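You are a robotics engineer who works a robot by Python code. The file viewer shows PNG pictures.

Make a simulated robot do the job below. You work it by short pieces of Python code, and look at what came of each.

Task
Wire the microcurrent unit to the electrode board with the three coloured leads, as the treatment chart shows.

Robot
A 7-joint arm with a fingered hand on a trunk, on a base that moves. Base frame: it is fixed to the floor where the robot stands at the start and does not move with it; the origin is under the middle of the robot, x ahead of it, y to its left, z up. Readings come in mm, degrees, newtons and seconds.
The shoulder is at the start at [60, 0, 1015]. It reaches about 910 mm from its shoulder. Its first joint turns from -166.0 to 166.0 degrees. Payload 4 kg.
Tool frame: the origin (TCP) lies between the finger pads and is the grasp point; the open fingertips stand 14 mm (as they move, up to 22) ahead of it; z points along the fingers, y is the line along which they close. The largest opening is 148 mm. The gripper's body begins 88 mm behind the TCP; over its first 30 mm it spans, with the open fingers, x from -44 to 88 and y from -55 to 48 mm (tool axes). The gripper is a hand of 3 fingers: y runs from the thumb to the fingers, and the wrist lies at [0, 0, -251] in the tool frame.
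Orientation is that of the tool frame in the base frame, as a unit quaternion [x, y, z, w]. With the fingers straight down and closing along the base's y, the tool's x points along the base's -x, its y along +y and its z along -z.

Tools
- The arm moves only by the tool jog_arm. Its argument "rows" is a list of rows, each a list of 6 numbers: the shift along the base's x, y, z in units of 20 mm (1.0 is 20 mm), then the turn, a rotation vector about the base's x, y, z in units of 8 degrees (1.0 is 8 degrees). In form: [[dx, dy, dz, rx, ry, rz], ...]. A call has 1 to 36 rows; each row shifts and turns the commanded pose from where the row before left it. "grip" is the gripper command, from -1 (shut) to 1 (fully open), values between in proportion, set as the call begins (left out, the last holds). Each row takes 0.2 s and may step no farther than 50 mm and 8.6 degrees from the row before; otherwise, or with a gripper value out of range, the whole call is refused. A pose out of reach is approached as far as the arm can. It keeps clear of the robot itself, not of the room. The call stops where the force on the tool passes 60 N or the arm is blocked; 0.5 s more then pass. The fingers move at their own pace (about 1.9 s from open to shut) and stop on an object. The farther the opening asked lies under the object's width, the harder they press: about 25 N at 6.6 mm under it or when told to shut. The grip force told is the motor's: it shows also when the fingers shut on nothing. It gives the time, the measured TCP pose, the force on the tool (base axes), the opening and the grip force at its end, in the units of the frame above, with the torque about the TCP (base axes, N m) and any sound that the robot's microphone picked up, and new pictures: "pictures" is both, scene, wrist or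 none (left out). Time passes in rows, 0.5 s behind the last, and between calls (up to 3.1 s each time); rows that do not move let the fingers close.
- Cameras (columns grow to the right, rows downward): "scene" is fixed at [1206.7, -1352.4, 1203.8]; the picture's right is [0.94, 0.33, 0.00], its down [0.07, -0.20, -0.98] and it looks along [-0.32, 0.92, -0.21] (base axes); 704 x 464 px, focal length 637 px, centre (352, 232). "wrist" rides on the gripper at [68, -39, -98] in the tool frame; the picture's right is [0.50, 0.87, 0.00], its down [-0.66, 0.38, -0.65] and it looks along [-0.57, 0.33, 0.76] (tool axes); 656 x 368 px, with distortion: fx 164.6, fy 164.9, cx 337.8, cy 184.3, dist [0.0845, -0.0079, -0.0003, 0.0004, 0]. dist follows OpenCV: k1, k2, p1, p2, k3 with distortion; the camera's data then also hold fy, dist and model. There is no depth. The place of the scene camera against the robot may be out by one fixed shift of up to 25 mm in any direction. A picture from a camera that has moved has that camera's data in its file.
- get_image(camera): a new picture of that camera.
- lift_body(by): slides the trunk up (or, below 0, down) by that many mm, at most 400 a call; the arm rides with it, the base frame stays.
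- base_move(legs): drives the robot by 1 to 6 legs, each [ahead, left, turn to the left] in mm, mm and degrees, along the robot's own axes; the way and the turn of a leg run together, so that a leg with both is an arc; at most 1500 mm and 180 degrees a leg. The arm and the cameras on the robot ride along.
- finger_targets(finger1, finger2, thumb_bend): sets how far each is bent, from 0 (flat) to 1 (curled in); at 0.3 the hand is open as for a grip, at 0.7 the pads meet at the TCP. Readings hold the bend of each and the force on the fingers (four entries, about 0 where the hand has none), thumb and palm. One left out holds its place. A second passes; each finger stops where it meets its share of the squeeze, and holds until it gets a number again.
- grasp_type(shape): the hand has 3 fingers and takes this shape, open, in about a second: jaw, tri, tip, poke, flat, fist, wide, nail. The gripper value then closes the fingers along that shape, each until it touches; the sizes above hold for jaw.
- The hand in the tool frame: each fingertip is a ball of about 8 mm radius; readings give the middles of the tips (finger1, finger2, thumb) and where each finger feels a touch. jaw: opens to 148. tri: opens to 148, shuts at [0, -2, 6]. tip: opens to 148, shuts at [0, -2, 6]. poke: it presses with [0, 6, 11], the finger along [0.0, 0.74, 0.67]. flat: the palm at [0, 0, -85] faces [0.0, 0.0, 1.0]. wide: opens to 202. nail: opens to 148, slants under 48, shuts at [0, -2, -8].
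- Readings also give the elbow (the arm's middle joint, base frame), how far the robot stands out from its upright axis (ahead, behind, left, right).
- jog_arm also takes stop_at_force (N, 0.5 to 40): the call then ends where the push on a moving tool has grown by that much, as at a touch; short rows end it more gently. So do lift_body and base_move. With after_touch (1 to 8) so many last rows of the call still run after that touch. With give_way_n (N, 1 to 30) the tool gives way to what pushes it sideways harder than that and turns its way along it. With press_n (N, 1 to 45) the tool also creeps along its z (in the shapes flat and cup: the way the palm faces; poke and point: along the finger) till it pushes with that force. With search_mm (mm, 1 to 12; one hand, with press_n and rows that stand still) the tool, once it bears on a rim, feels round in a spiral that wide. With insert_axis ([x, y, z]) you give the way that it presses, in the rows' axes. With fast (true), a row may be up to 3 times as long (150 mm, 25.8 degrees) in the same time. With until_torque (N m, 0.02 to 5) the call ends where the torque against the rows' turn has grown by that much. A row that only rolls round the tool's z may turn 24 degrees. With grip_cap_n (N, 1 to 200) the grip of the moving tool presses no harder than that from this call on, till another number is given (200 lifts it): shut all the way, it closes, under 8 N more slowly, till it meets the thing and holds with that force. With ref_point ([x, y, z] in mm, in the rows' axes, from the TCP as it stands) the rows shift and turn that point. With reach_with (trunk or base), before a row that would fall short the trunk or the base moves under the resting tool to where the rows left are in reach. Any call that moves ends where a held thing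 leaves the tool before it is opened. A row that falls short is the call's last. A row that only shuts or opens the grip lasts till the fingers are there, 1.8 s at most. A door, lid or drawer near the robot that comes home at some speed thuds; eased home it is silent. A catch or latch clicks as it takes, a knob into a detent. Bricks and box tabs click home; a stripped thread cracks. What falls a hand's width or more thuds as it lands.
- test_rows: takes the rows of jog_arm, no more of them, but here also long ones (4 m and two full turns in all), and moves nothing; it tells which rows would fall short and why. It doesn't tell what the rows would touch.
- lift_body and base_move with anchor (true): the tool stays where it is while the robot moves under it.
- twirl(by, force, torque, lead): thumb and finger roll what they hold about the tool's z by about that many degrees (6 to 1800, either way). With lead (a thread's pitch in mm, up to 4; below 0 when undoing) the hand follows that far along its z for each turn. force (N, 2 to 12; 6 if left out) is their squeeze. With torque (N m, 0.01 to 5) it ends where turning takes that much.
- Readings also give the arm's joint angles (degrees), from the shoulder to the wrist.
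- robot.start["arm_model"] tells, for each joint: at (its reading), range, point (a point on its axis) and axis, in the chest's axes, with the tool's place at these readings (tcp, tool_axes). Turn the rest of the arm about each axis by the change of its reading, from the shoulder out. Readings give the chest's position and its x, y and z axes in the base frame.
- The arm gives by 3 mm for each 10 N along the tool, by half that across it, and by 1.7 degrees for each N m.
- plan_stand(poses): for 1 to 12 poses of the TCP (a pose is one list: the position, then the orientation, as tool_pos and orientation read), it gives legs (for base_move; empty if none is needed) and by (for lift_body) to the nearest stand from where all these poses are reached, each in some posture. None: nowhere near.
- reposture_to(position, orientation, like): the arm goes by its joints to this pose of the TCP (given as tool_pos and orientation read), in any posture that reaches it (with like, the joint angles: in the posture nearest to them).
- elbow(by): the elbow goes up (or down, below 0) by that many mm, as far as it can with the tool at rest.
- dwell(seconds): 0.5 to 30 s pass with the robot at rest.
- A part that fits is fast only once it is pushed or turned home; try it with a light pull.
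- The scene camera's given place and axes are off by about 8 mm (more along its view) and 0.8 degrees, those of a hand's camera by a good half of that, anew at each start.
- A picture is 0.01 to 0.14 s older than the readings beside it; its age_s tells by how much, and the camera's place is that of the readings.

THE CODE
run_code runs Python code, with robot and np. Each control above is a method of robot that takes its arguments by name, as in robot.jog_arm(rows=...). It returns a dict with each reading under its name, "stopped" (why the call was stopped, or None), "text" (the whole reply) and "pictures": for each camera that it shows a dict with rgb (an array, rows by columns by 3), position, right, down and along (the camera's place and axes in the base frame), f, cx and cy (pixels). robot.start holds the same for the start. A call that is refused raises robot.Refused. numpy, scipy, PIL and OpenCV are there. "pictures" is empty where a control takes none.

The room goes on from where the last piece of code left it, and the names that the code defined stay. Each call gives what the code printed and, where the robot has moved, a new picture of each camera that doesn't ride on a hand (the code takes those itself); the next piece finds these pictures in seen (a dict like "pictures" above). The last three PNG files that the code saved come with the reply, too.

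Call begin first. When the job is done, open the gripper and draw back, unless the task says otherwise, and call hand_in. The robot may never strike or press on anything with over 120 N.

Request:
begin()

```text
The code runs in /workdir/runs/start0.
time: 0.0
tool_pos: [219.8, -235.4, 1096.5]
orientation: [-0.001, 1.0, 0.0, 0.0]
contact_force: [0.1, 0.0, -0.4]
moment: [-0.02, -0.01, 0.02]
grip_width: 148.0
grip_force: 0.2
shape: jaw
bend: [0.3, 0.3, 0.3]
finger forces: [0.0, 0.1, 0.0, 0.0, 0.0, 0.0]
fingertips: [[70.9, 40.6, 5.9], [-70.9, 40.9, 5.9], [0.2, -82.0, 5.9]]
joint angles: [-6.6, -21.5, -46.0, 110.0, -15.3, 85.5, -126.1]
elbow: [-35.9, -36.9, 1335.5]
trunk travel left (down, up): [-450.0, 140.0]
robot x, y, heading: [-1.9, 1.6, 0.2]
stands out: [304.0, 285.0, 318.0, 328.0]
chest position: [-0.4, -0.1, 1015.7]
chest axes: [[1.0, 0.0, 0.0001], [0.0, 1.0, 0.0], [-0.0001, 0.0, 1.0]]
at 0 s; pictures: scene
```

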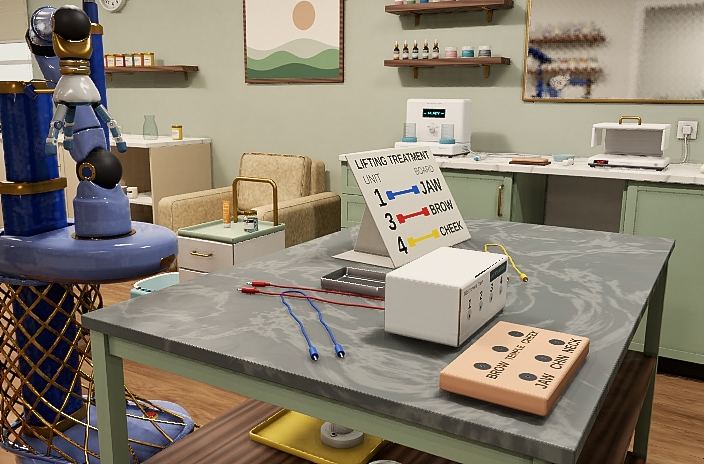

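```python
from PIL import Image
import cv2, json
print({k:v for k,v in robot.start.items() if k not in('pictures',)})
r=robot.get_image(camera='scene')
p=r['pictures']['scene']
print({k:v for k,v in p.items() if k!='rgb'})
im=Image.fromarray(p['rgb'])
im.crop((220,130,620,440)).resize((1600,1240),Image.LANCZOS).save('a.png')
r=robot.get_image(camera='wrist')
p=r['pictures']['wrist']
print({k:v for k,v in p.items() if k!='rgb'})
Image.fromarray(p['rgb']).resize((1312,736),Image.LANCZOS).save('b.png')
```

```text
{'stopped': None, 'text': 'time: 0.0\ntool_pos: [219.8, -235.4, 1096.5]\norientation: [-0.001, 1.0, 0.0, 0.0]\ncontact_force: [0.1, 0.0, -0.4]\nmoment: [-0.02, -0.01, 0.02]\ngrip_width: 148.0\ngrip_force: 0.2\nshape: jaw\nbend: [0.3, 0.3, 0.3]\nfinger forces: [0.0, 0.1, 0.0, 0.0, 0.0, 0.0]\nfingertips: [[70.9, 40.6, 5.9], [-70.9, 40.9, 5.9], [0.2, -82.0, 5.9]]\njoint angles: [-6.6, -21.5, -46.0, 110.0, -15.3, 85.5, -126.1]\nelbow: [-35.9, -36.9, 1335.5]\ntrunk travel left (down, up): [-450.0, 140.0]\nrobot x, y, heading: [-1.9, 1.6, 0.2]\nstands out: [304.0, 285.0, 318.0, 328.0]\nchest position: [-0.4, -0.1, 1015.7]\nchest axes: [[1.0, 0.0, 0.0001], [0.0, 1.0, 0.0], [-0.0001, 0.0, 1.0]]', 'time': 0.0, 'tool_pos': [219.8, -235.4, 1096.5], 'orientation': [-0.001, 1.0, 0.0, 0.0], 'contact_force': [0.1, 0.0, -0.4], 'moment': [-0.02, -0.01, 0.02], 'grip_width': 148.0, 'grip_force': 0.2, 'shape': 'jaw', 'bend': [0.3, 0.3, 0.3], 'finger forces': [0.0, 0.1, 0.0, 0.0, 0.0, 0.0], 'fingertips': [[70.9, 40.6, 5.9], [-70.9, 40.9, 5.9], [0.2, -82.0, 5.9]], 'joint angles': [-6.6, -21.5, -46.0, 110.0, -15.3, 85.5, -126.1], 'elbow': [-35.9, -36.9, 1335.5], 'trunk travel left (down, up)': [-450.0, 140.0], 'robot x, y, heading': [-1.9, 1.6, 0.2], 'stands out': [304.0, 285.0, 318.0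, 328.0], 'chest position': [-0.4, -0.1, 1015.7], 'chest axes': [[1.0, 0.0, 0.0001], [0.0, 1.0, 0.0], [-0.0001, 0.0, 1.0]], 'arm_model': {'at': [-6.63, -21.49, -46.0, 110.0, -15.32, 85.47, -126.07], 'range': [[-164.0, 164.0], [-84.0, 118.0], [-147.0, 147.0], [2.0, 147.0], [-164.0, 164.0], [-115.0, 115.0], [-172.0, 172.0]], 'point': [[60.0, 0.0, -161.7], [60.1, 0.0, 0.2], [23.3, -4.3, 94.2], [-35.9, -37.6, 322.7], [44.0, -107.8, 349.6], [221.2, -236.9, 332.2], [221.2, -236.9, 262.2]], 'axis': [[-0.0001, 0.0, -1.0], [-0.1154, 0.9933, 0.0], [-0.3638, -0.0423, 0.9305], [0.5847, 0.7673, 0.2635], [0.8058, -0.5869, -0.0791], [0.5888, 0.8083, 0.0001], [-0.0001, 0.0001, -1.0]], 'slides': [False, False, False, False, False, False, False], 'tcp': [221.2, -236.8, 81.5], 'tool_axes': [[-1.0, 0.0001, 0.0001], [0.0001, 1.0, 0.0001], [-0.0001, 0.0001, -1.0]]}}
{'position': array([ 1206.7, -1352.4,  1203.8]), 'right': array([0.9447, 0.3279, 0.    ]), 'down': array([ 0.07  , -0.2016, -0.977 ]), 'along': array([-0.3203,  0.9229, -0.2134]), 'f': 637.4, 'cx': 352.0, 'cy': 232.0, 'age_s': 0.077}
{'position': array([ 154.4, -274.4, 1192.7]), 'right': array([-5.008e-01,  8.656e-01,  3.000e-04]), 'down': array([0.6545, 0.3785, 0.6545]), 'along': array([ 0.5664,  0.328 , -0.7561]), 'f': 164.6, 'cx': 337.8, 'cy': 184.3, 'fy': 164.9, 'dist': array([ 0.0845, -0.0079, -0.0003,  0.0004,  0.    ]), 'model': 'radial', 'age_s': 0.037}
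at 0 s; pictures: a.png, b.png
```

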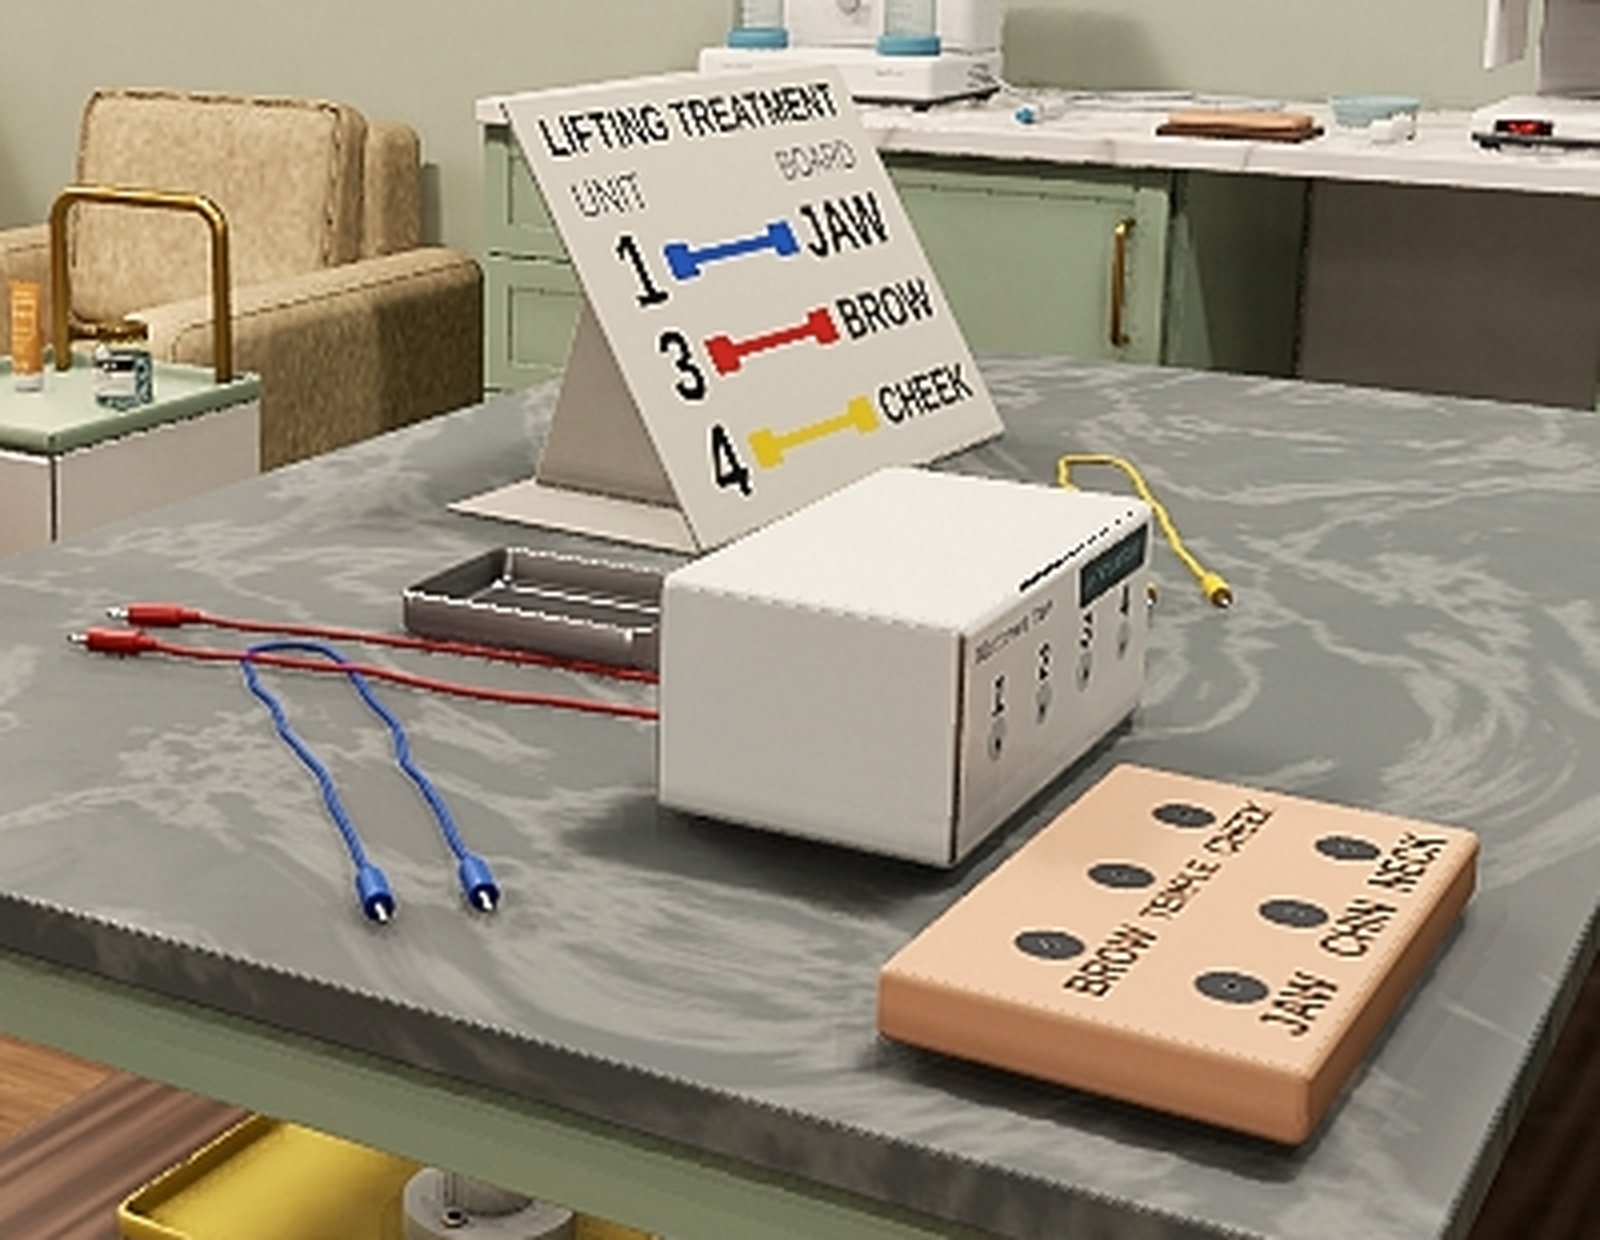

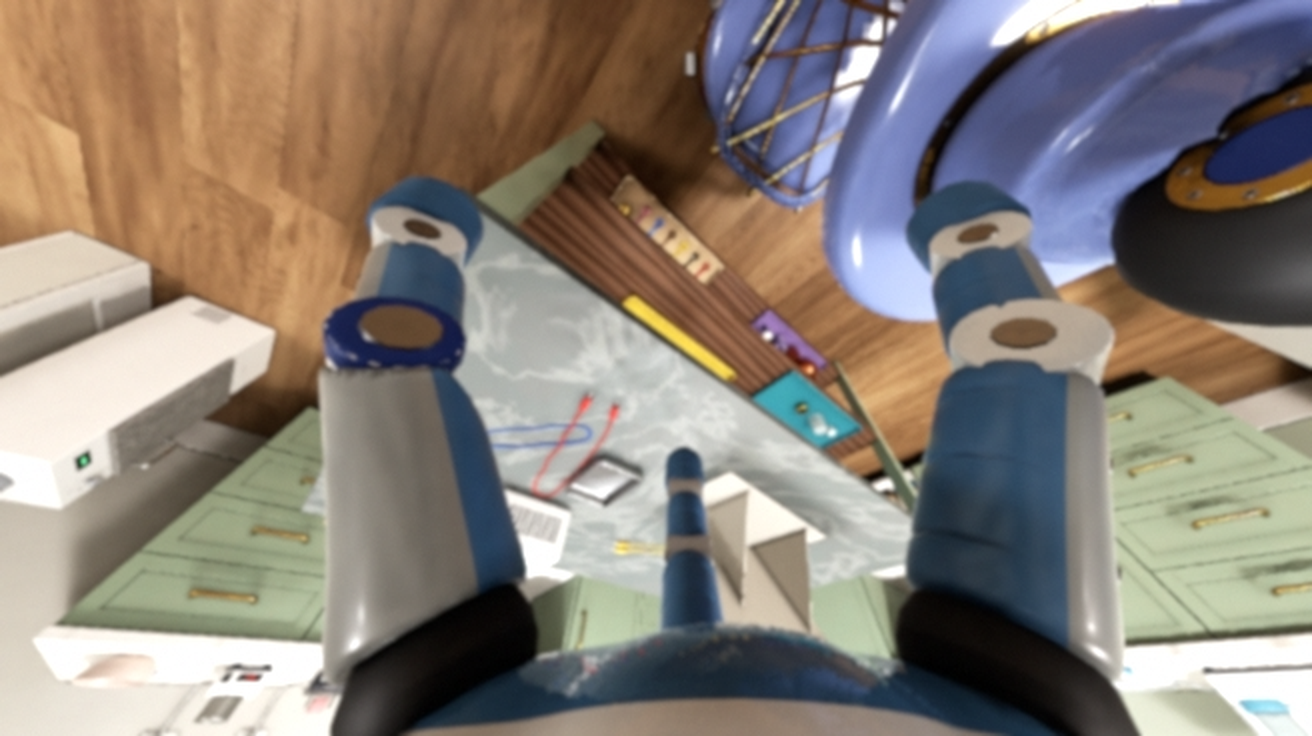

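```python
from scipy.spatial.transform import Rotation as Rot
np.set_printoptions(precision=2,suppress=True)
def ray(p,u,v):
    if 'dist' in p:
        K=np.array([[p['f'],0,p['cx']],[0,p['fy'],p['cy']],[0,0,1]])
        x,y=cv2.undistortPointsIter(np.array([[[u,v]]],float),K,np.array(p['dist'],float),None,None,(cv2.TERM_CRITERIA_COUNT|cv2.TERM_CRITERIA_EPS,100,1e-9))[0,0]
    else:
        x=(u-p['cx'])/p['f'];y=(v-p['cy'])/p['f']
    d=x*np.array(p['right'])+y*np.array(p['down'])+np.array(p['along'])
    return np.array(p['position'],float),d/np.linalg.norm(d)
def proj(p,X):
    X=np.atleast_2d(np.array(X,float))-np.array(p['position'])
    c=np.stack([X@np.array(p['right']),X@np.array(p['down']),X@np.array(p['along'])],1)
    x=c[:,0]/c[:,2];y=c[:,1]/c[:,2]
    if 'dist' in p:
        k1,k2,p1,p2,k3=p['dist'];r2=x*x+y*y
        s=1+k1*r2+k2*r2**2+k3*r2**3
        x,y=x*s+2*p1*x*y+p2*(r2+2*x*x),y*s+p1*(r2+2*y*y)+2*p2*x*y
        return np.stack([p['f']*x+p['cx'],p['fy']*y+p['cy']],1).squeeze()
    return np.stack([p['f']*x+p['cx'],p['f']*y+p['cy']],1).squeeze()
def onz(p,u,v,z):
    o,d=ray(p,u,v);return o+d*(z-o[2])/d[2]
def tri(rays):
    A=np.zeros((3,3));b=np.zeros(3)
    for o,d in rays:
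        M=np.eye(3)-np.outer(d,d);A+=M;b+=M@o
    X=np.linalg.solve(A,b)
    return X,[float(np.linalg.norm((np.eye(3)-np.outer(d,d))@(X-o))) for o,d in rays]
S0=robot.get_image(camera='scene')['pictures']['scene']
W0=p
print(tri([ray(S0,220+115/4,130+640/4),ray(W0,586/2,404/2)]))
print(tri([ray(S0,220+155/4,130+614/4),ray(W0,615/2,412/2)]))
for z in (780,800,820):
  print(z)
  for n,(u,v) in dict(c1=(82,316),c2=(675,239),c3=(575,460),blue1=(314,355),blue2=(340,353),red1=(248,290),red2=(259,283),yel=(523,277),unitFL=(458,346),unitBL=(385,332),unitFR=(505,310),bd1=(440,388),bd2=(544,416),bd3=(589,354),chart=(394,268),chart2=(470,239)).items():
    print(n,onz(S0,u,v,z))
```

```text
(array([ 582.79, -203.25,  802.63]), [7.900244586259172, 7.900244586259249])
(array([ 579.16, -152.04,  801.56]), [7.304382505096877, 7.304382505096535])
780
c1 [ 325.73 -414.22  780.  ]
c2 [1507.71  702.69  780.  ]
c3 [1233.24 -625.45  780.  ]
blue1 [ 823.83 -440.92  780.  ]
blue2 [ 861.6  -419.03  780.  ]
red1 [ 550.51 -159.3   780.  ]
red2 [ 548.94 -103.95  780.  ]
yel [1113.77  143.39  780.  ]
unitFL [1042.18 -324.53  780.  ]
unitBL [ 905.73 -302.67  780.  ]
unitFR [1098.55 -108.92  780.  ]
bd1 [1044.92 -491.88  780.  ]
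bd2 [1193.42 -528.23  780.  ]
bd3 [1253.65 -287.36  780.  ]
chart [805.75 119.99 780.  ]
chart2 [933.2  503.28 780.  ]
800
c1 [ 367.31 -458.5   800.  ]
c2 [1493.51  605.71  800.  ]
c3 [1231.99 -659.76  800.  ]
blue1 [ 841.9  -483.94  800.  ]
blue2 [ 877.89 -463.08  800.  ]
red1 [ 581.47 -215.6   800.  ]
red2 [ 579.98 -162.87  800.  ]
yel [1118.16   72.8   800.  ]
unitFL [1049.94 -373.04  800.  ]
unitBL [ 919.93 -352.2   800.  ]
unitFR [1103.65 -167.6   800.  ]
bd1 [1052.55 -532.49  800.  ]
bd2 [1194.04 -567.13  800.  ]
bd3 [1251.44 -337.62  800.  ]
chart [824.67  50.51 800.  ]
chart2 [946.11 415.71 800.  ]
820
c1 [ 408.88 -502.77  820.  ]
c2 [1479.3   508.72  820.  ]
c3 [1230.74 -694.06  820.  ]
blue1 [ 859.97 -526.95  820.  ]
blue2 [ 894.17 -507.13  820.  ]
red1 [ 612.44 -271.91  820.  ]
red2 [ 611.02 -221.78  820.  ]
yel [1122.54    2.21  820.  ]
unitFL [1057.71 -421.55  820.  ]
unitBL [ 934.13 -401.74  820.  ]
unitFR [1108.75 -226.28  820.  ]
bd1 [1060.19 -573.1   820.  ]
bd2 [1194.67 -606.02  820.  ]
bd3 [1249.22 -387.88  820.  ]
chart [843.6  -18.98 820.  ]
chart2 [959.02 328.13 820.  ]
at 0 s; pictures: none, as the robot has not moved
```

```python
last={'r':robot.start}
LOG=[]
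def upd(r):
    if 'tool_pos' in r: last['r']=r
    return r
def pose():
    r=last['r'];return np.array(r['tool_pos'],float),Rot.from_quat(r['orientation'])
def brief(r=None):
    r=r or last['r']
    print('t',r.get('time'),'pos',r['tool_pos'],'q',r['orientation'],'F',r['contact_force'],'M',r['moment'],'w',r['grip_width'],'gf',r['grip_force'],'stop',r['stopped'], 'J',r['joint angles'])
    std=('time','tool_pos','orientation','contact_force','moment','grip_width','grip_force','shape','bend','finger forces','fingertips','joint angles','elbow','trunk travel','robot x','stands out','chest ')
    for l in r['text'].split('\n'):
        if not l.startswith(std): print('   >',l)
def mkrows(dp,rv,step=30.,astep=6.):
    dp=np.array(dp,float);rv=np.array(rv,float)
    n=int(max(1,np.ceil(np.linalg.norm(dp)/step),np.ceil(np.linalg.norm(rv)/astep)))
    return [list(map(float,np.r_[dp/n/20,rv/n/8]))]*n
def jog(rows,**k):
    r=None
    for i in range(0,len(rows),36):
        r=upd(robot.jog_arm(rows=rows[i:i+36],**k))
        if r['stopped']: break
    return r
def rows_to(P=None,R=None,step=30.,astep=6.):
    p0,R0=pose()
    dp=np.zeros(3) if P is None else np.array(P,float)-p0
    rv=np.zeros(3) if R is None else (R*R0.inv()).as_rotvec(degrees=True)
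    return mkrows(dp,rv,step,astep)
def goto(P=None,R=None,step=30.,astep=6.,**k):
    return jog(rows_to(P,R,step,astep),**k)
def move(dp,rv=(0,0,0),step=30.,astep=6.,**k):
    return jog(mkrows(dp,rv,step,astep),**k)
def Rdown(yaw):  # tool z down, tool x at heading yaw
    c,s=np.cos(np.radians(yaw)),np.sin(np.radians(yaw))
    x=np.array([c,s,0]);z=np.array([0,0,-1.]);return Rot.from_matrix(np.stack([x,np.cross(z,x),z],1))
def snap(cam='wrist',name=None,scale=2):
    r=robot.get_image(camera=cam);p=r['pictures'][cam]
    p['P'],p['R']=pose();p['tips']=last['r'].get('fingertips');p['id']=len(LOG);p['cam']=cam;LOG.append(p)
    if name: Image.fromarray(p['rgb']).resize((p['rgb'].shape[1]*scale,p['rgb'].shape[0]*scale),Image.LANCZOS).save(name)
    return p
r=robot.get_image(camera='wrist');print(r.keys())
r=upd(robot.grasp_type(shape='wide'));print(r['text'])
print(robot.test_rows(rows=mkrows([0,-80,150],[0,0,-60]))['text'])
r=move([0,-80,150],[0,0,-60]);brief()
w1=snap(name='a.png')
r=move([0,0,0],[0,0,-60]);brief()
w2=snap(name='b.png')
```

```text
dict_keys(['stopped', 'text', 'taken', 'pictures'])
time: 0.9
tool_pos: [219.8, -235.4, 1096.5]
orientation: [-0.001, 1.0, 0.0, 0.0]
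contact_force: [-0.3, 0.9, 1.1]
moment: [0.03, -0.02, 0.04]
grip_width: 198.9
grip_force: 0.1
shape: wide
bend: [0.06, 0.06, 0.0]
finger forces: [0.0, 0.0, 0.0, 0.0, 0.0, 0.1]
fingertips: [[93.9, 55.7, -10.0], [-93.9, 55.3, -11.0], [0.0, -108.2, -13.4]]
joint angles: [-6.6, -21.5, -46.0, 110.0, -15.3, 85.5, -126.1]
elbow: [-35.9, -36.9, 1335.5]
trunk travel left (down, up): [-450.0, 140.0]
robot x, y, heading: [-1.9, 1.6, 0.2]
stands out: [328.0, 285.0, 318.0, 354.0]
chest position: [-0.3, -0.1, 1015.7]
chest axes: [[1.0, 0.0, 0.0], [0.0, 1.0, 0.0], [0.0, 0.0, 1.0]]
every row is in reach
fingertips at the last pose, as now bent (base frame): [[222.0, -208.0, 1257.0], [316.0, -371.0, 1257.0], [128.0, -371.0, 1259.0]]
t 3.4 pos [220.3, -317.1, 1245.5] q [0.499, 0.866, -0.002, -0.001] F [0.2, 0.6, 0.1] M [0.01, 0.02, 0.01] w 199.0 gf 0.0 stop None J [11.6, 9.1, -62.7, 64.2, 8.5, 111.2, -101.0]
   > joints allow a turn about the tool's z of: [280.0, -70.0]
t 6.0 pos [221.0, -316.9, 1246.8] q [0.865, 0.501, 0.0, 0.002] F [0.4, 0.0, 0.5] M [-0.01, 0.03, -0.01] w 199.0 gf 0.0 stop None J [5.0, 12.3, -74.9, 63.9, 12.9, 112.1, -44.7]
   > joints allow a turn about the tool's z of: [220.0, -130.0]
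at 6 s; pictures: scene, a.png, b.png
```

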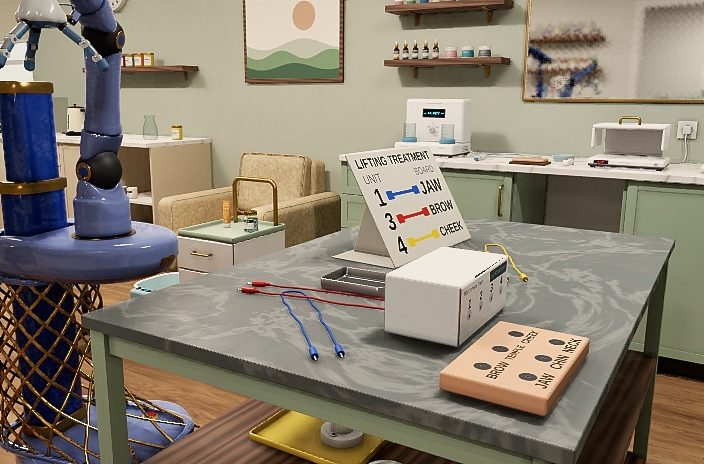

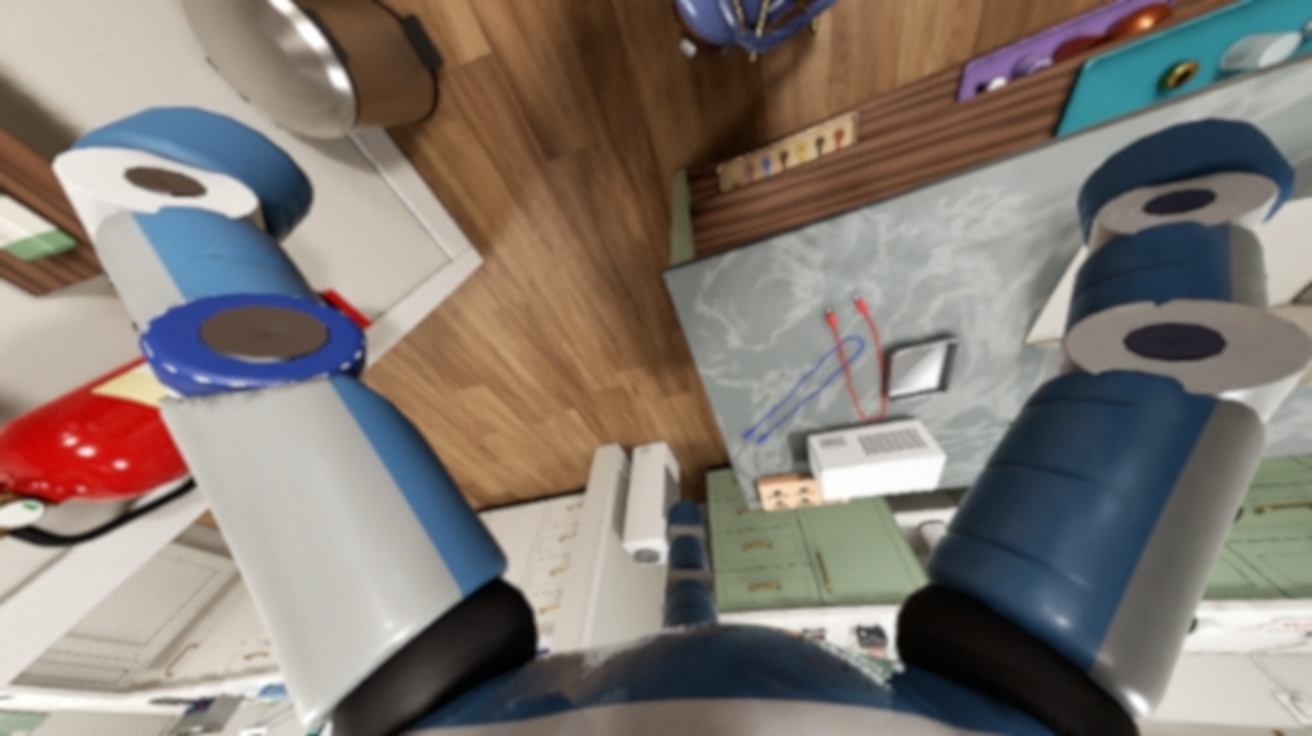

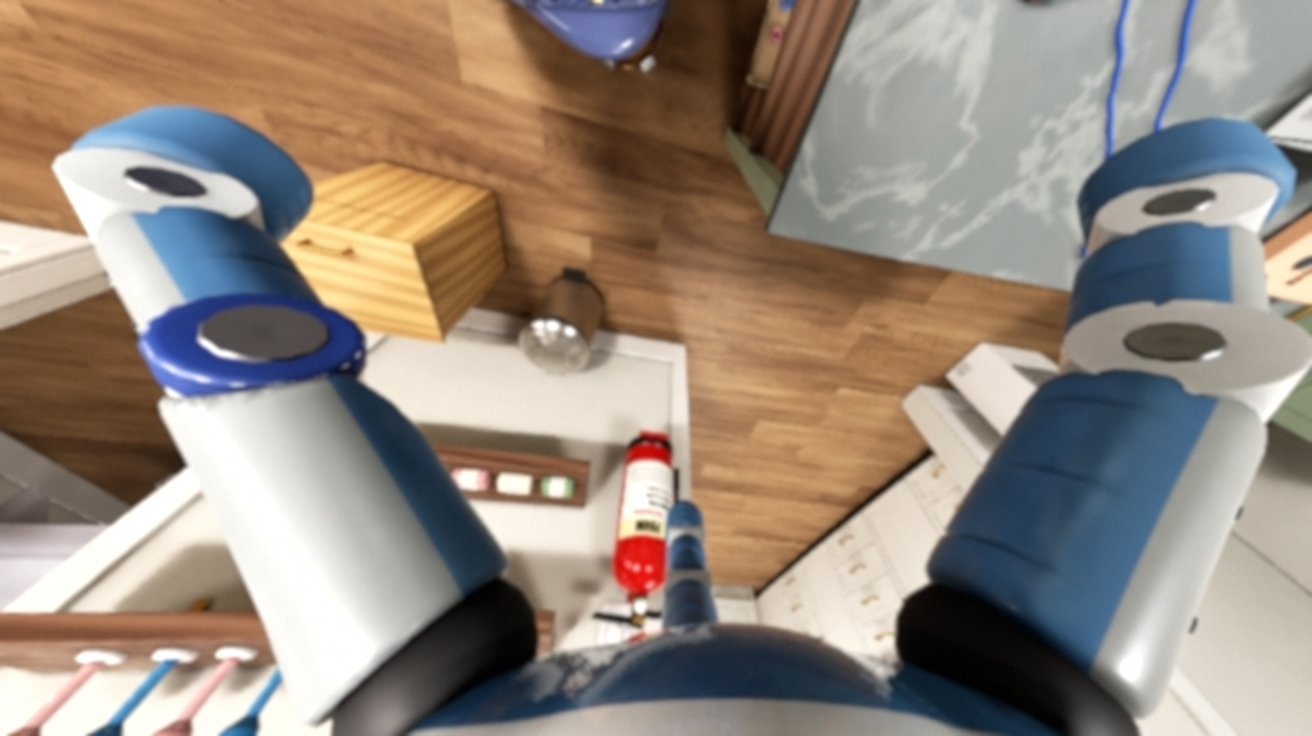

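```python
def ortho(p,z,x0,x1,y0,y1,res,grid=100,name=None):
    # image: right=+x, up=+y
    xs=np.arange(x0,x1,res);ys=np.arange(y1,y0,-res)
    X,Y=np.meshgrid(xs,ys);P=np.stack([X.ravel(),Y.ravel(),np.full(X.size,z)],1)
    uv=proj(p,P);c=(P-p['position'])@np.array(p['along']);rr=np.linalg.norm(P-p['position'],axis=1)
    uv[c/rr<0.35]=-100
    im=cv2.remap(p['rgb'],uv[:,0].reshape(X.shape).astype(np.float32),uv[:,1].reshape(X.shape).astype(np.float32),cv2.INTER_CUBIC).copy()
    if grid:
        ov=im.copy()
        for x in np.arange(np.ceil(x0/grid)*grid,x1,grid):
            u=int(round((x-x0)/res));cv2.line(ov,(u,0),(u,im.shape[0]),(0,255,255),1);cv2.putText(im,str(int(x)),(u+2,12),0,0.4,(255,0,255),1);cv2.putText(ov,str(int(x)),(u+2,12),0,0.4,(255,0,255),1)
        for y in np.arange(np.ceil(y0/grid)*grid,y1,grid):
            v=int(round((y1-y)/res));cv2.line(ov,(0,v),(im.shape[1],v),(0,255,255),1);cv2.putText(im,str(int(y)),(2,v-2),0,0.4,(255,0,255),1);cv2.putText(ov,str(int(y)),(2,v-2),0,0.4,(255,0,255),1)
        im=cv2.addWeighted(im,0.7,ov,0.3,0)
    if name: Image.fromarray(im).save(name)
    return im
a=ortho(w1,0,-1000,3500,-3000,1000,6,500);b=ortho(w2,0,-1000,3500,-3000,1000,6,500)
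Image.fromarray(np.hstack([a,b])).save('a.png')
for n,(w,u,v,z) in dict(wallcorner=(w2,685,345,0),wc1=(w1,482,260,0),bin=(w2,575,272,0),cab=(w2,505,272,0),box=(w1,620,445,0),box2=(w1,665,443,0),green=(w1,708,470,0),green2=(w1,880,497,0),white=(w1,585,492,0),c1=(w1,667,272,790),c1b=(w2,770,233,790),c3=(w1,752,508,790)).items():
    print(n,onz(w,u/2,v/2,z))
print(tri([ray(w1,667/2,272/2),ray(w2,770/2,233/2),ray(S0,82,316)]))
print(tri([ray(w1,832/2,320/2),ray(S0,220+115/4,130+640/4)]))
ortho(w1,790,300,1300,-700,300,1,100,'b.png');
```

```text
wallcorner [  276.61 -1247.39     0.  ]
wc1 [  253.1  -1256.16     0.  ]
bin [-200.45 -861.88    0.  ]
cab [-490.73 -867.58    0.  ]
box [ 1553.83 -1516.38     0.  ]
box2 [ 1684.69 -1244.3      0.  ]
green [ 2108.64 -1135.99     0.  ]
green2 [3037.4  -148.53    0.  ]
white [ 1902.71 -2100.71     0.  ]
c1 [ 362.96 -417.39  790.  ]
c1b [ 376.97 -428.46  790.  ]
c3 [1231.2  -600.52  790.  ]
(array([ 362.97, -428.17,  792.13]), [10.97069487381798, 12.997861478817313, 17.600908880160937])
(array([ 584.6 , -200.9 ,  803.02]), [10.413175005288988, 10.413175005289137])
at 6 s; pictures: a.png, b.png
```

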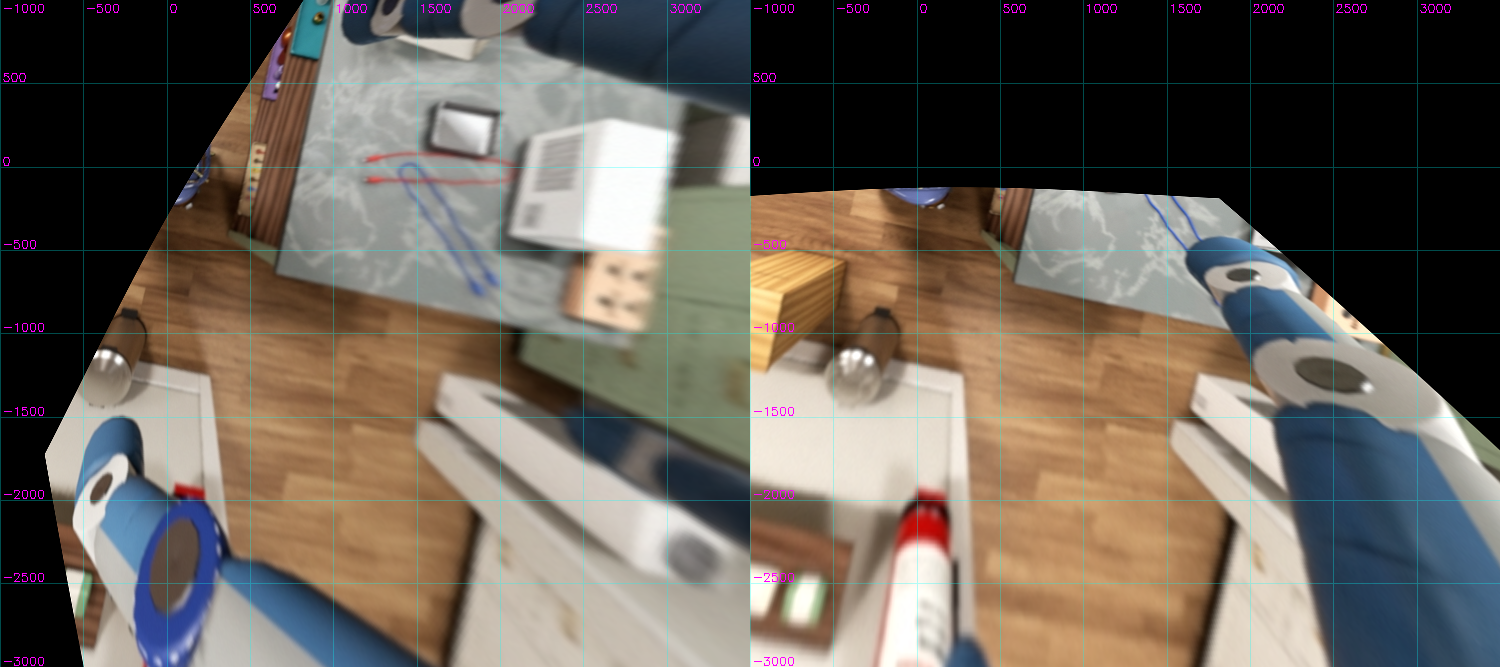

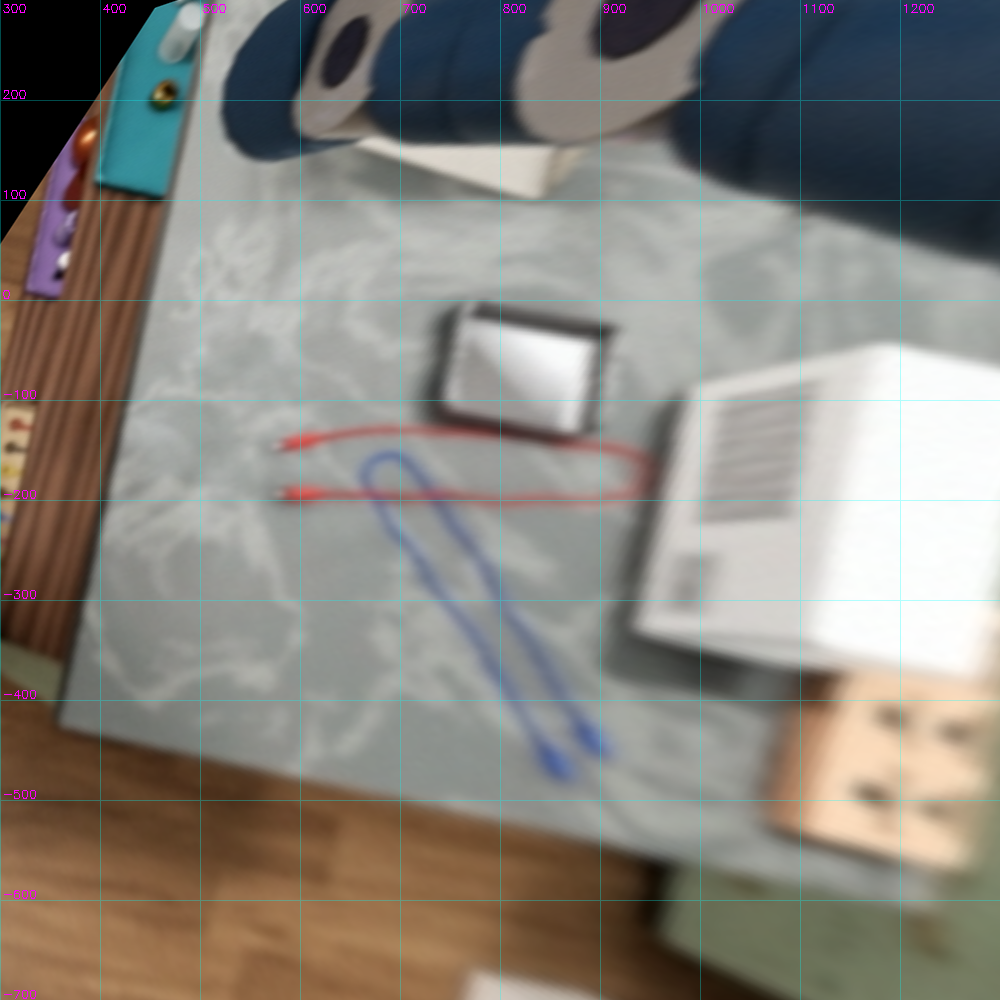

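```python
def crop(p,u0,v0,u1,v1,s,name=None,grid=0):
    im=np.array(Image.fromarray(p['rgb']).crop((u0,v0,u1,v1)).resize(((u1-u0)*s,(v1-v0)*s),Image.BICUBIC))
    if grid:
        for u in range(int(np.ceil(u0/grid))*grid,u1,grid):
            x=int((u-u0+0.5)*s);cv2.line(im,(x,0),(x,8),(255,0,255),1);cv2.putText(im,str(u),(x+2,18),0,0.4,(255,0,255),1)
        for v in range(int(np.ceil(v0/grid))*grid,v1,grid):
            y=int((v-v0+0.5)*s);cv2.line(im,(0,y),(8,y),(255,0,255),1);cv2.putText(im,str(v),(10,y+4),0,0.4,(255,0,255),1)
    if name: Image.fromarray(im).save(name)
    return im
rows=rows_to([560,-260,980],Rdown(180))
print(robot.test_rows(rows=rows)['text'])
r=jog(rows);brief()
w3=snap(name='a.png')
r=upd(robot.grasp_type(shape='nail'));print(r['fingertips'],r['bend'],r['grip_width'])
ims=[]
for g in (0,-0.4,-0.6,-0.7,-0.85,-1):
    r=jog([[0]*6]*3,grip=g);print(g,r['fingertips'],r['bend'],r['grip_width'],r['grip_force'])
    s=snap('scene');u,v=proj(s,pose()[0]).astype(int)
    ims.append(crop(s,u-60,v-110,u+60,v+30,4))
    if g==-0.7: w4=snap(name='c.png')
Image.fromarray(np.vstack([np.hstack(ims[:3]),np.hstack(ims[3:])])).save('b.png')
```

```text
every row is in reach
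fingertips at the last pose, as now bent (base frame): [[466.0, -206.0, 991.0], [652.0, -206.0, 991.0], [559.0, -369.0, 994.0]]
t 10.4 pos [558.8, -261.0, 979.9] q [0.001, 1.0, -0.001, -0.005] F [0.5, -0.5, 0.1] M [0.01, 0.0, -0.01] w 199.0 gf 0.1 stop None J [9.4, 42.7, -35.2, 61.7, 22.9, 82.3, -130.0]
   > joints allow a turn about the tool's z of: [320.0, -50.0]
[[71.7, 41.4, 5.6], [-71.9, 42.3, 6.0], [-0.1, -81.9, 5.6]] [0.29, 0.29, 0.14] 148.0
0 [[38.4, 22.2, 5.8], [-38.6, 21.5, 6.5], [0.2, -44.8, 5.9]] [0.5, 0.5, 0.5] 72.3 0.1
-0.4 [[26.1, 15.2, -8.4], [-26.0, 14.2, -7.8], [-0.4, -31.6, -8.4]] [0.62, 0.62, 0.51] 46.8 0.1
-0.6 [[19.6, 11.7, -7.4], [-20.1, 10.9, -8.1], [-0.4, -23.0, -8.0]] [0.67, 0.67, 0.55] 27.8 0.0
-0.7 [[16.4, 8.5, -9.1], [-15.9, 8.8, -9.8], [0.8, -19.3, -8.5]] [0.7, 0.7, 0.57] 21.2 0.1
-0.85 [[11.1, 7.5, -8.5], [-11.6, 6.9, -8.8], [0.0, -13.2, -7.5]] [0.72, 0.72, 0.6] 11.5 0.1
-1 [[6.6, 4.2, -8.2], [-5.5, 3.6, -9.8], [0.7, -5.2, -8.8]] [0.75, 0.75, 0.83] 0.0 24.9
at 20 s; pictures: scene, a.png, c.png, b.png
```

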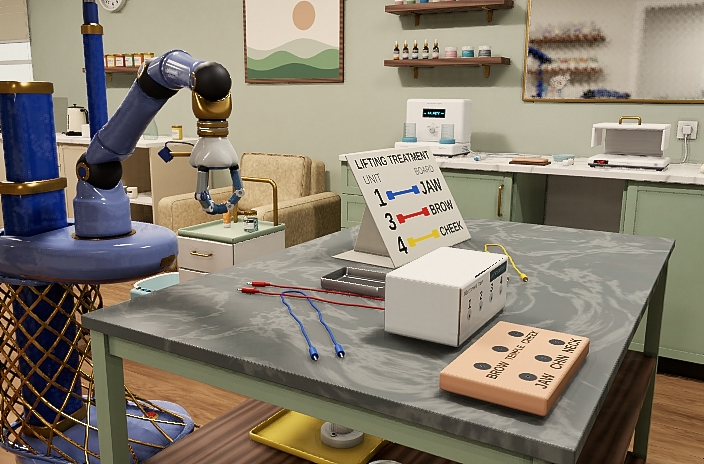

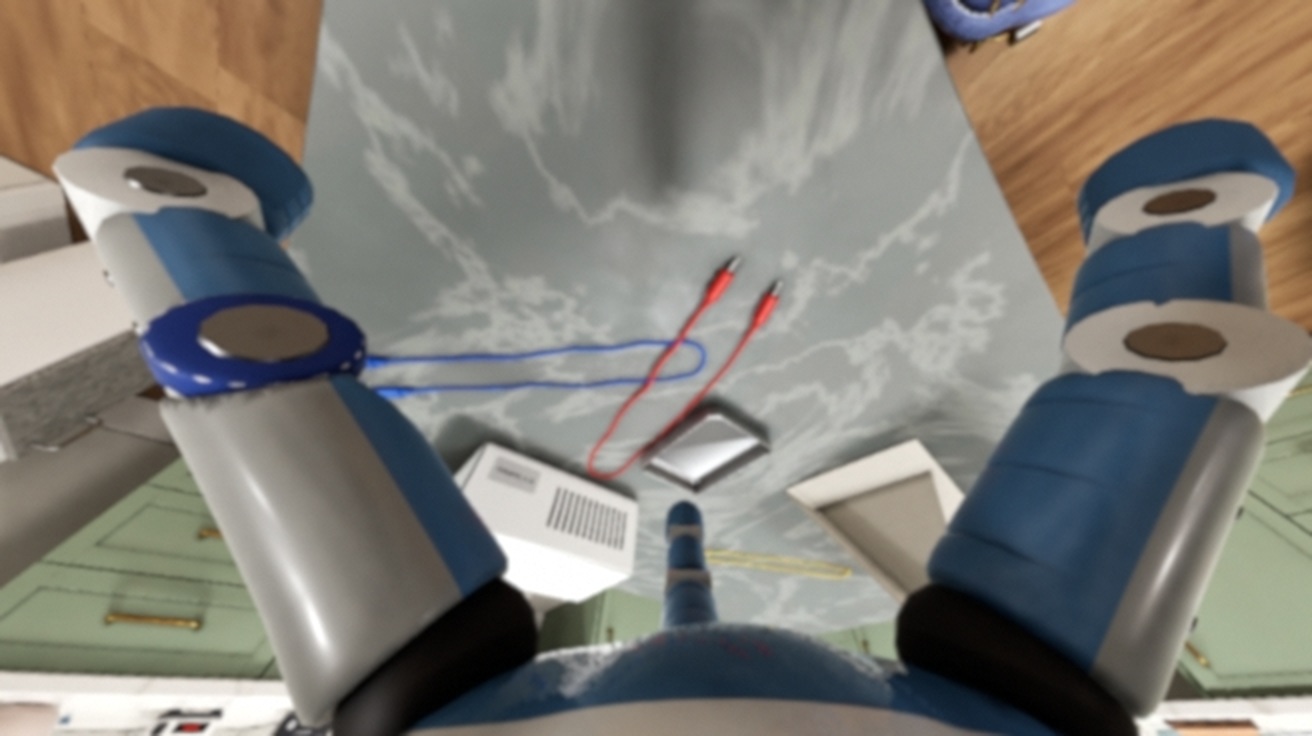

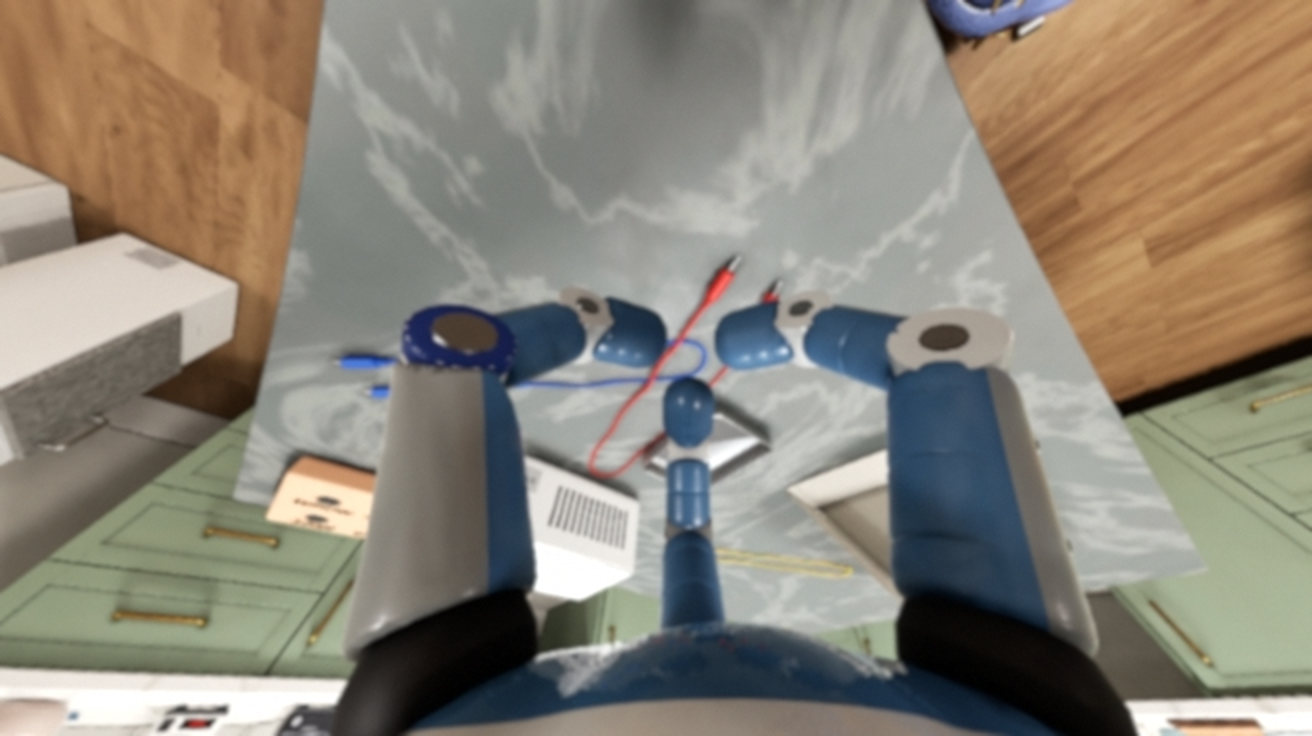

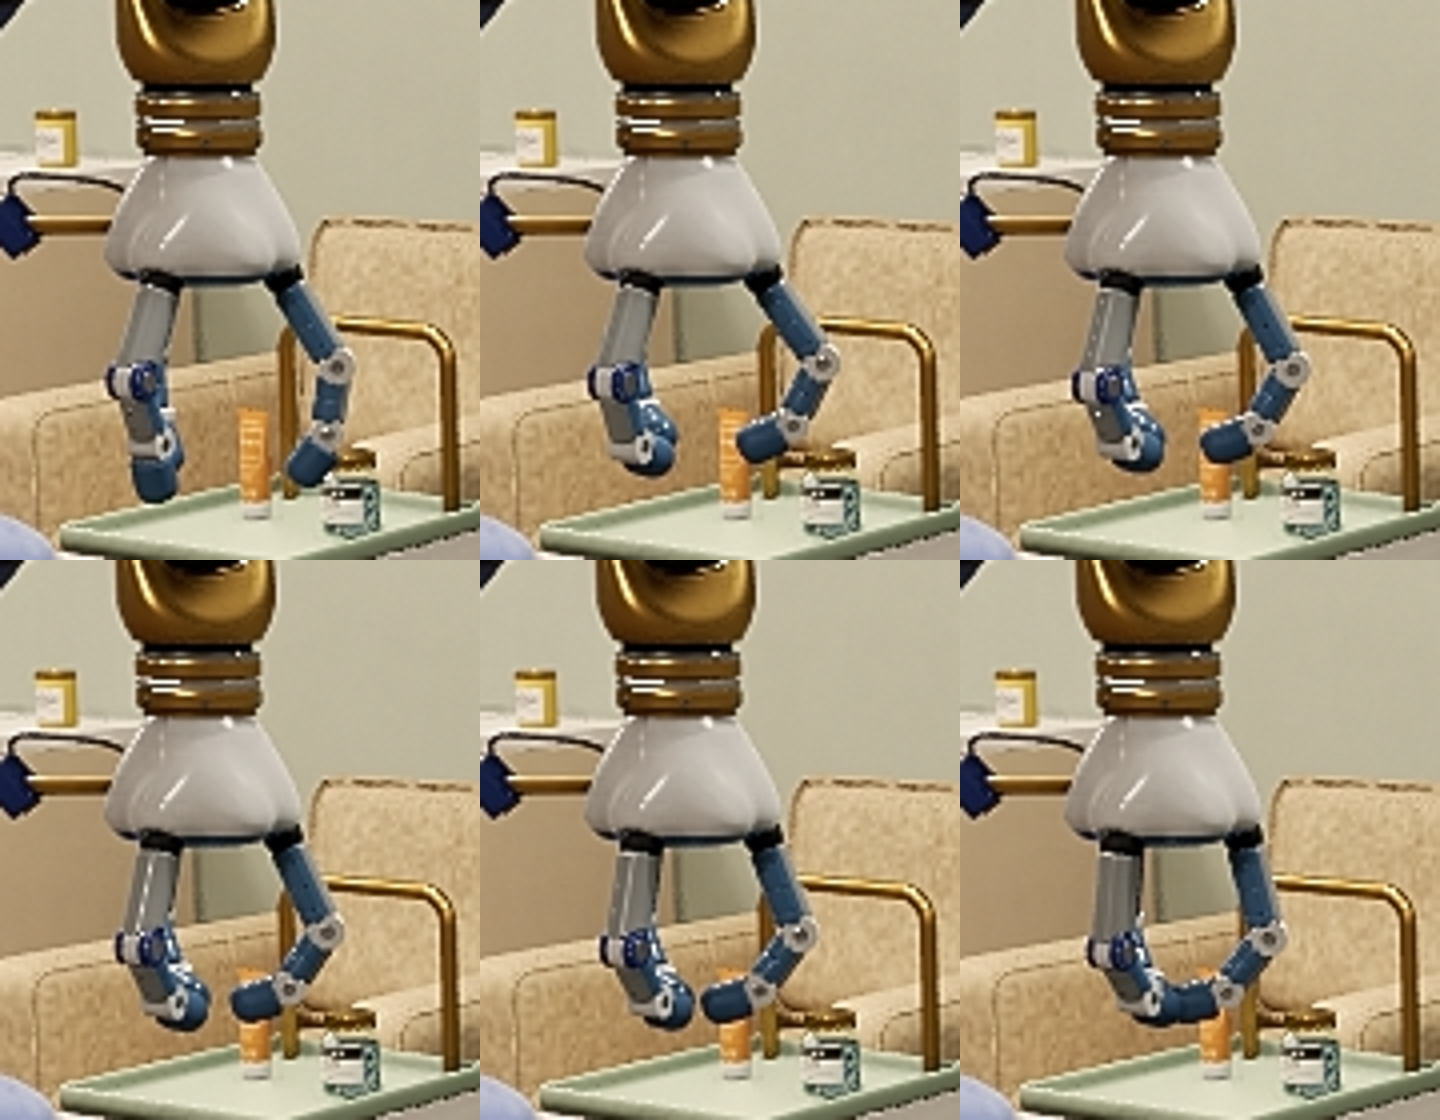

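```python
r=move([0,0,0],[0,0,19.5],grip=0)
ims=[]
for sh in ('jaw','tri','tip'):
    r=upd(robot.grasp_type(shape=sh))
    for g in (-0.7,-0.88):
        r=jog([[0]*6]*10,grip=g);print(sh,g,r['fingertips'],r['bend'],r['grip_width'],r['grip_force'])
        s=snap('scene');u,v=proj(s,pose()[0]).astype(int)
        ims.append(crop(s,u-60,v-110,u+60,v+30,4))
w5=snap(name='c.png')
Image.fromarray(np.vstack([np.hstack(ims[::2]),np.hstack(ims[1::2])])).save('b.png')
brief()
```

```text
jaw -0.7 [[16.3, 9.3, 6.0], [-15.0, 10.4, 6.5], [-0.6, -19.0, 5.7]] [0.64, 0.64, 0.64] 22.2 0.1
jaw -0.88 [[11.5, 6.2, 6.1], [-11.4, 6.2, 6.0], [0.1, -12.5, 5.7]] [0.67, 0.67, 0.68] 8.1 0.2
tri -0.7 [[16.6, 8.6, 6.2], [-16.1, 8.6, 6.3], [-0.1, -18.7, 6.0]] [0.64, 0.64, 0.64] 22.0 0.0
tri -0.88 [[9.1, 6.0, 6.0], [-10.7, 6.3, 5.9], [-0.4, -12.4, 6.2]] [0.68, 0.68, 0.67] 9.3 0.1
tip -0.7 [[15.8, 8.7, 6.4], [-16.6, 9.2, 6.2], [0.0, -19.1, 6.0]] [0.64, 0.64, 0.65] 21.0 0.1
tip -0.88 [[10.2, 5.9, 6.5], [-10.9, 5.9, 6.3], [-0.3, -12.2, 5.7]] [0.68, 0.68, 0.68] 8.7 0.0
t 45.4 pos [559.7, -259.7, 980.8] q [-0.168, 0.986, 0.0, -0.002] F [0.2, 0.9, -1.1] M [0.01, 0.0, 0.01] w 8.7 gf 0.0 stop None J [11.5, 41.5, -30.5, 61.9, 19.7, 81.4, -147.8]
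   > mean force: [-0.07, -0.18, -0.11]
   > joints allow a turn about the tool's z of: [340.0, -30.0]
at 45 s; pictures: scene, c.png, b.png
```

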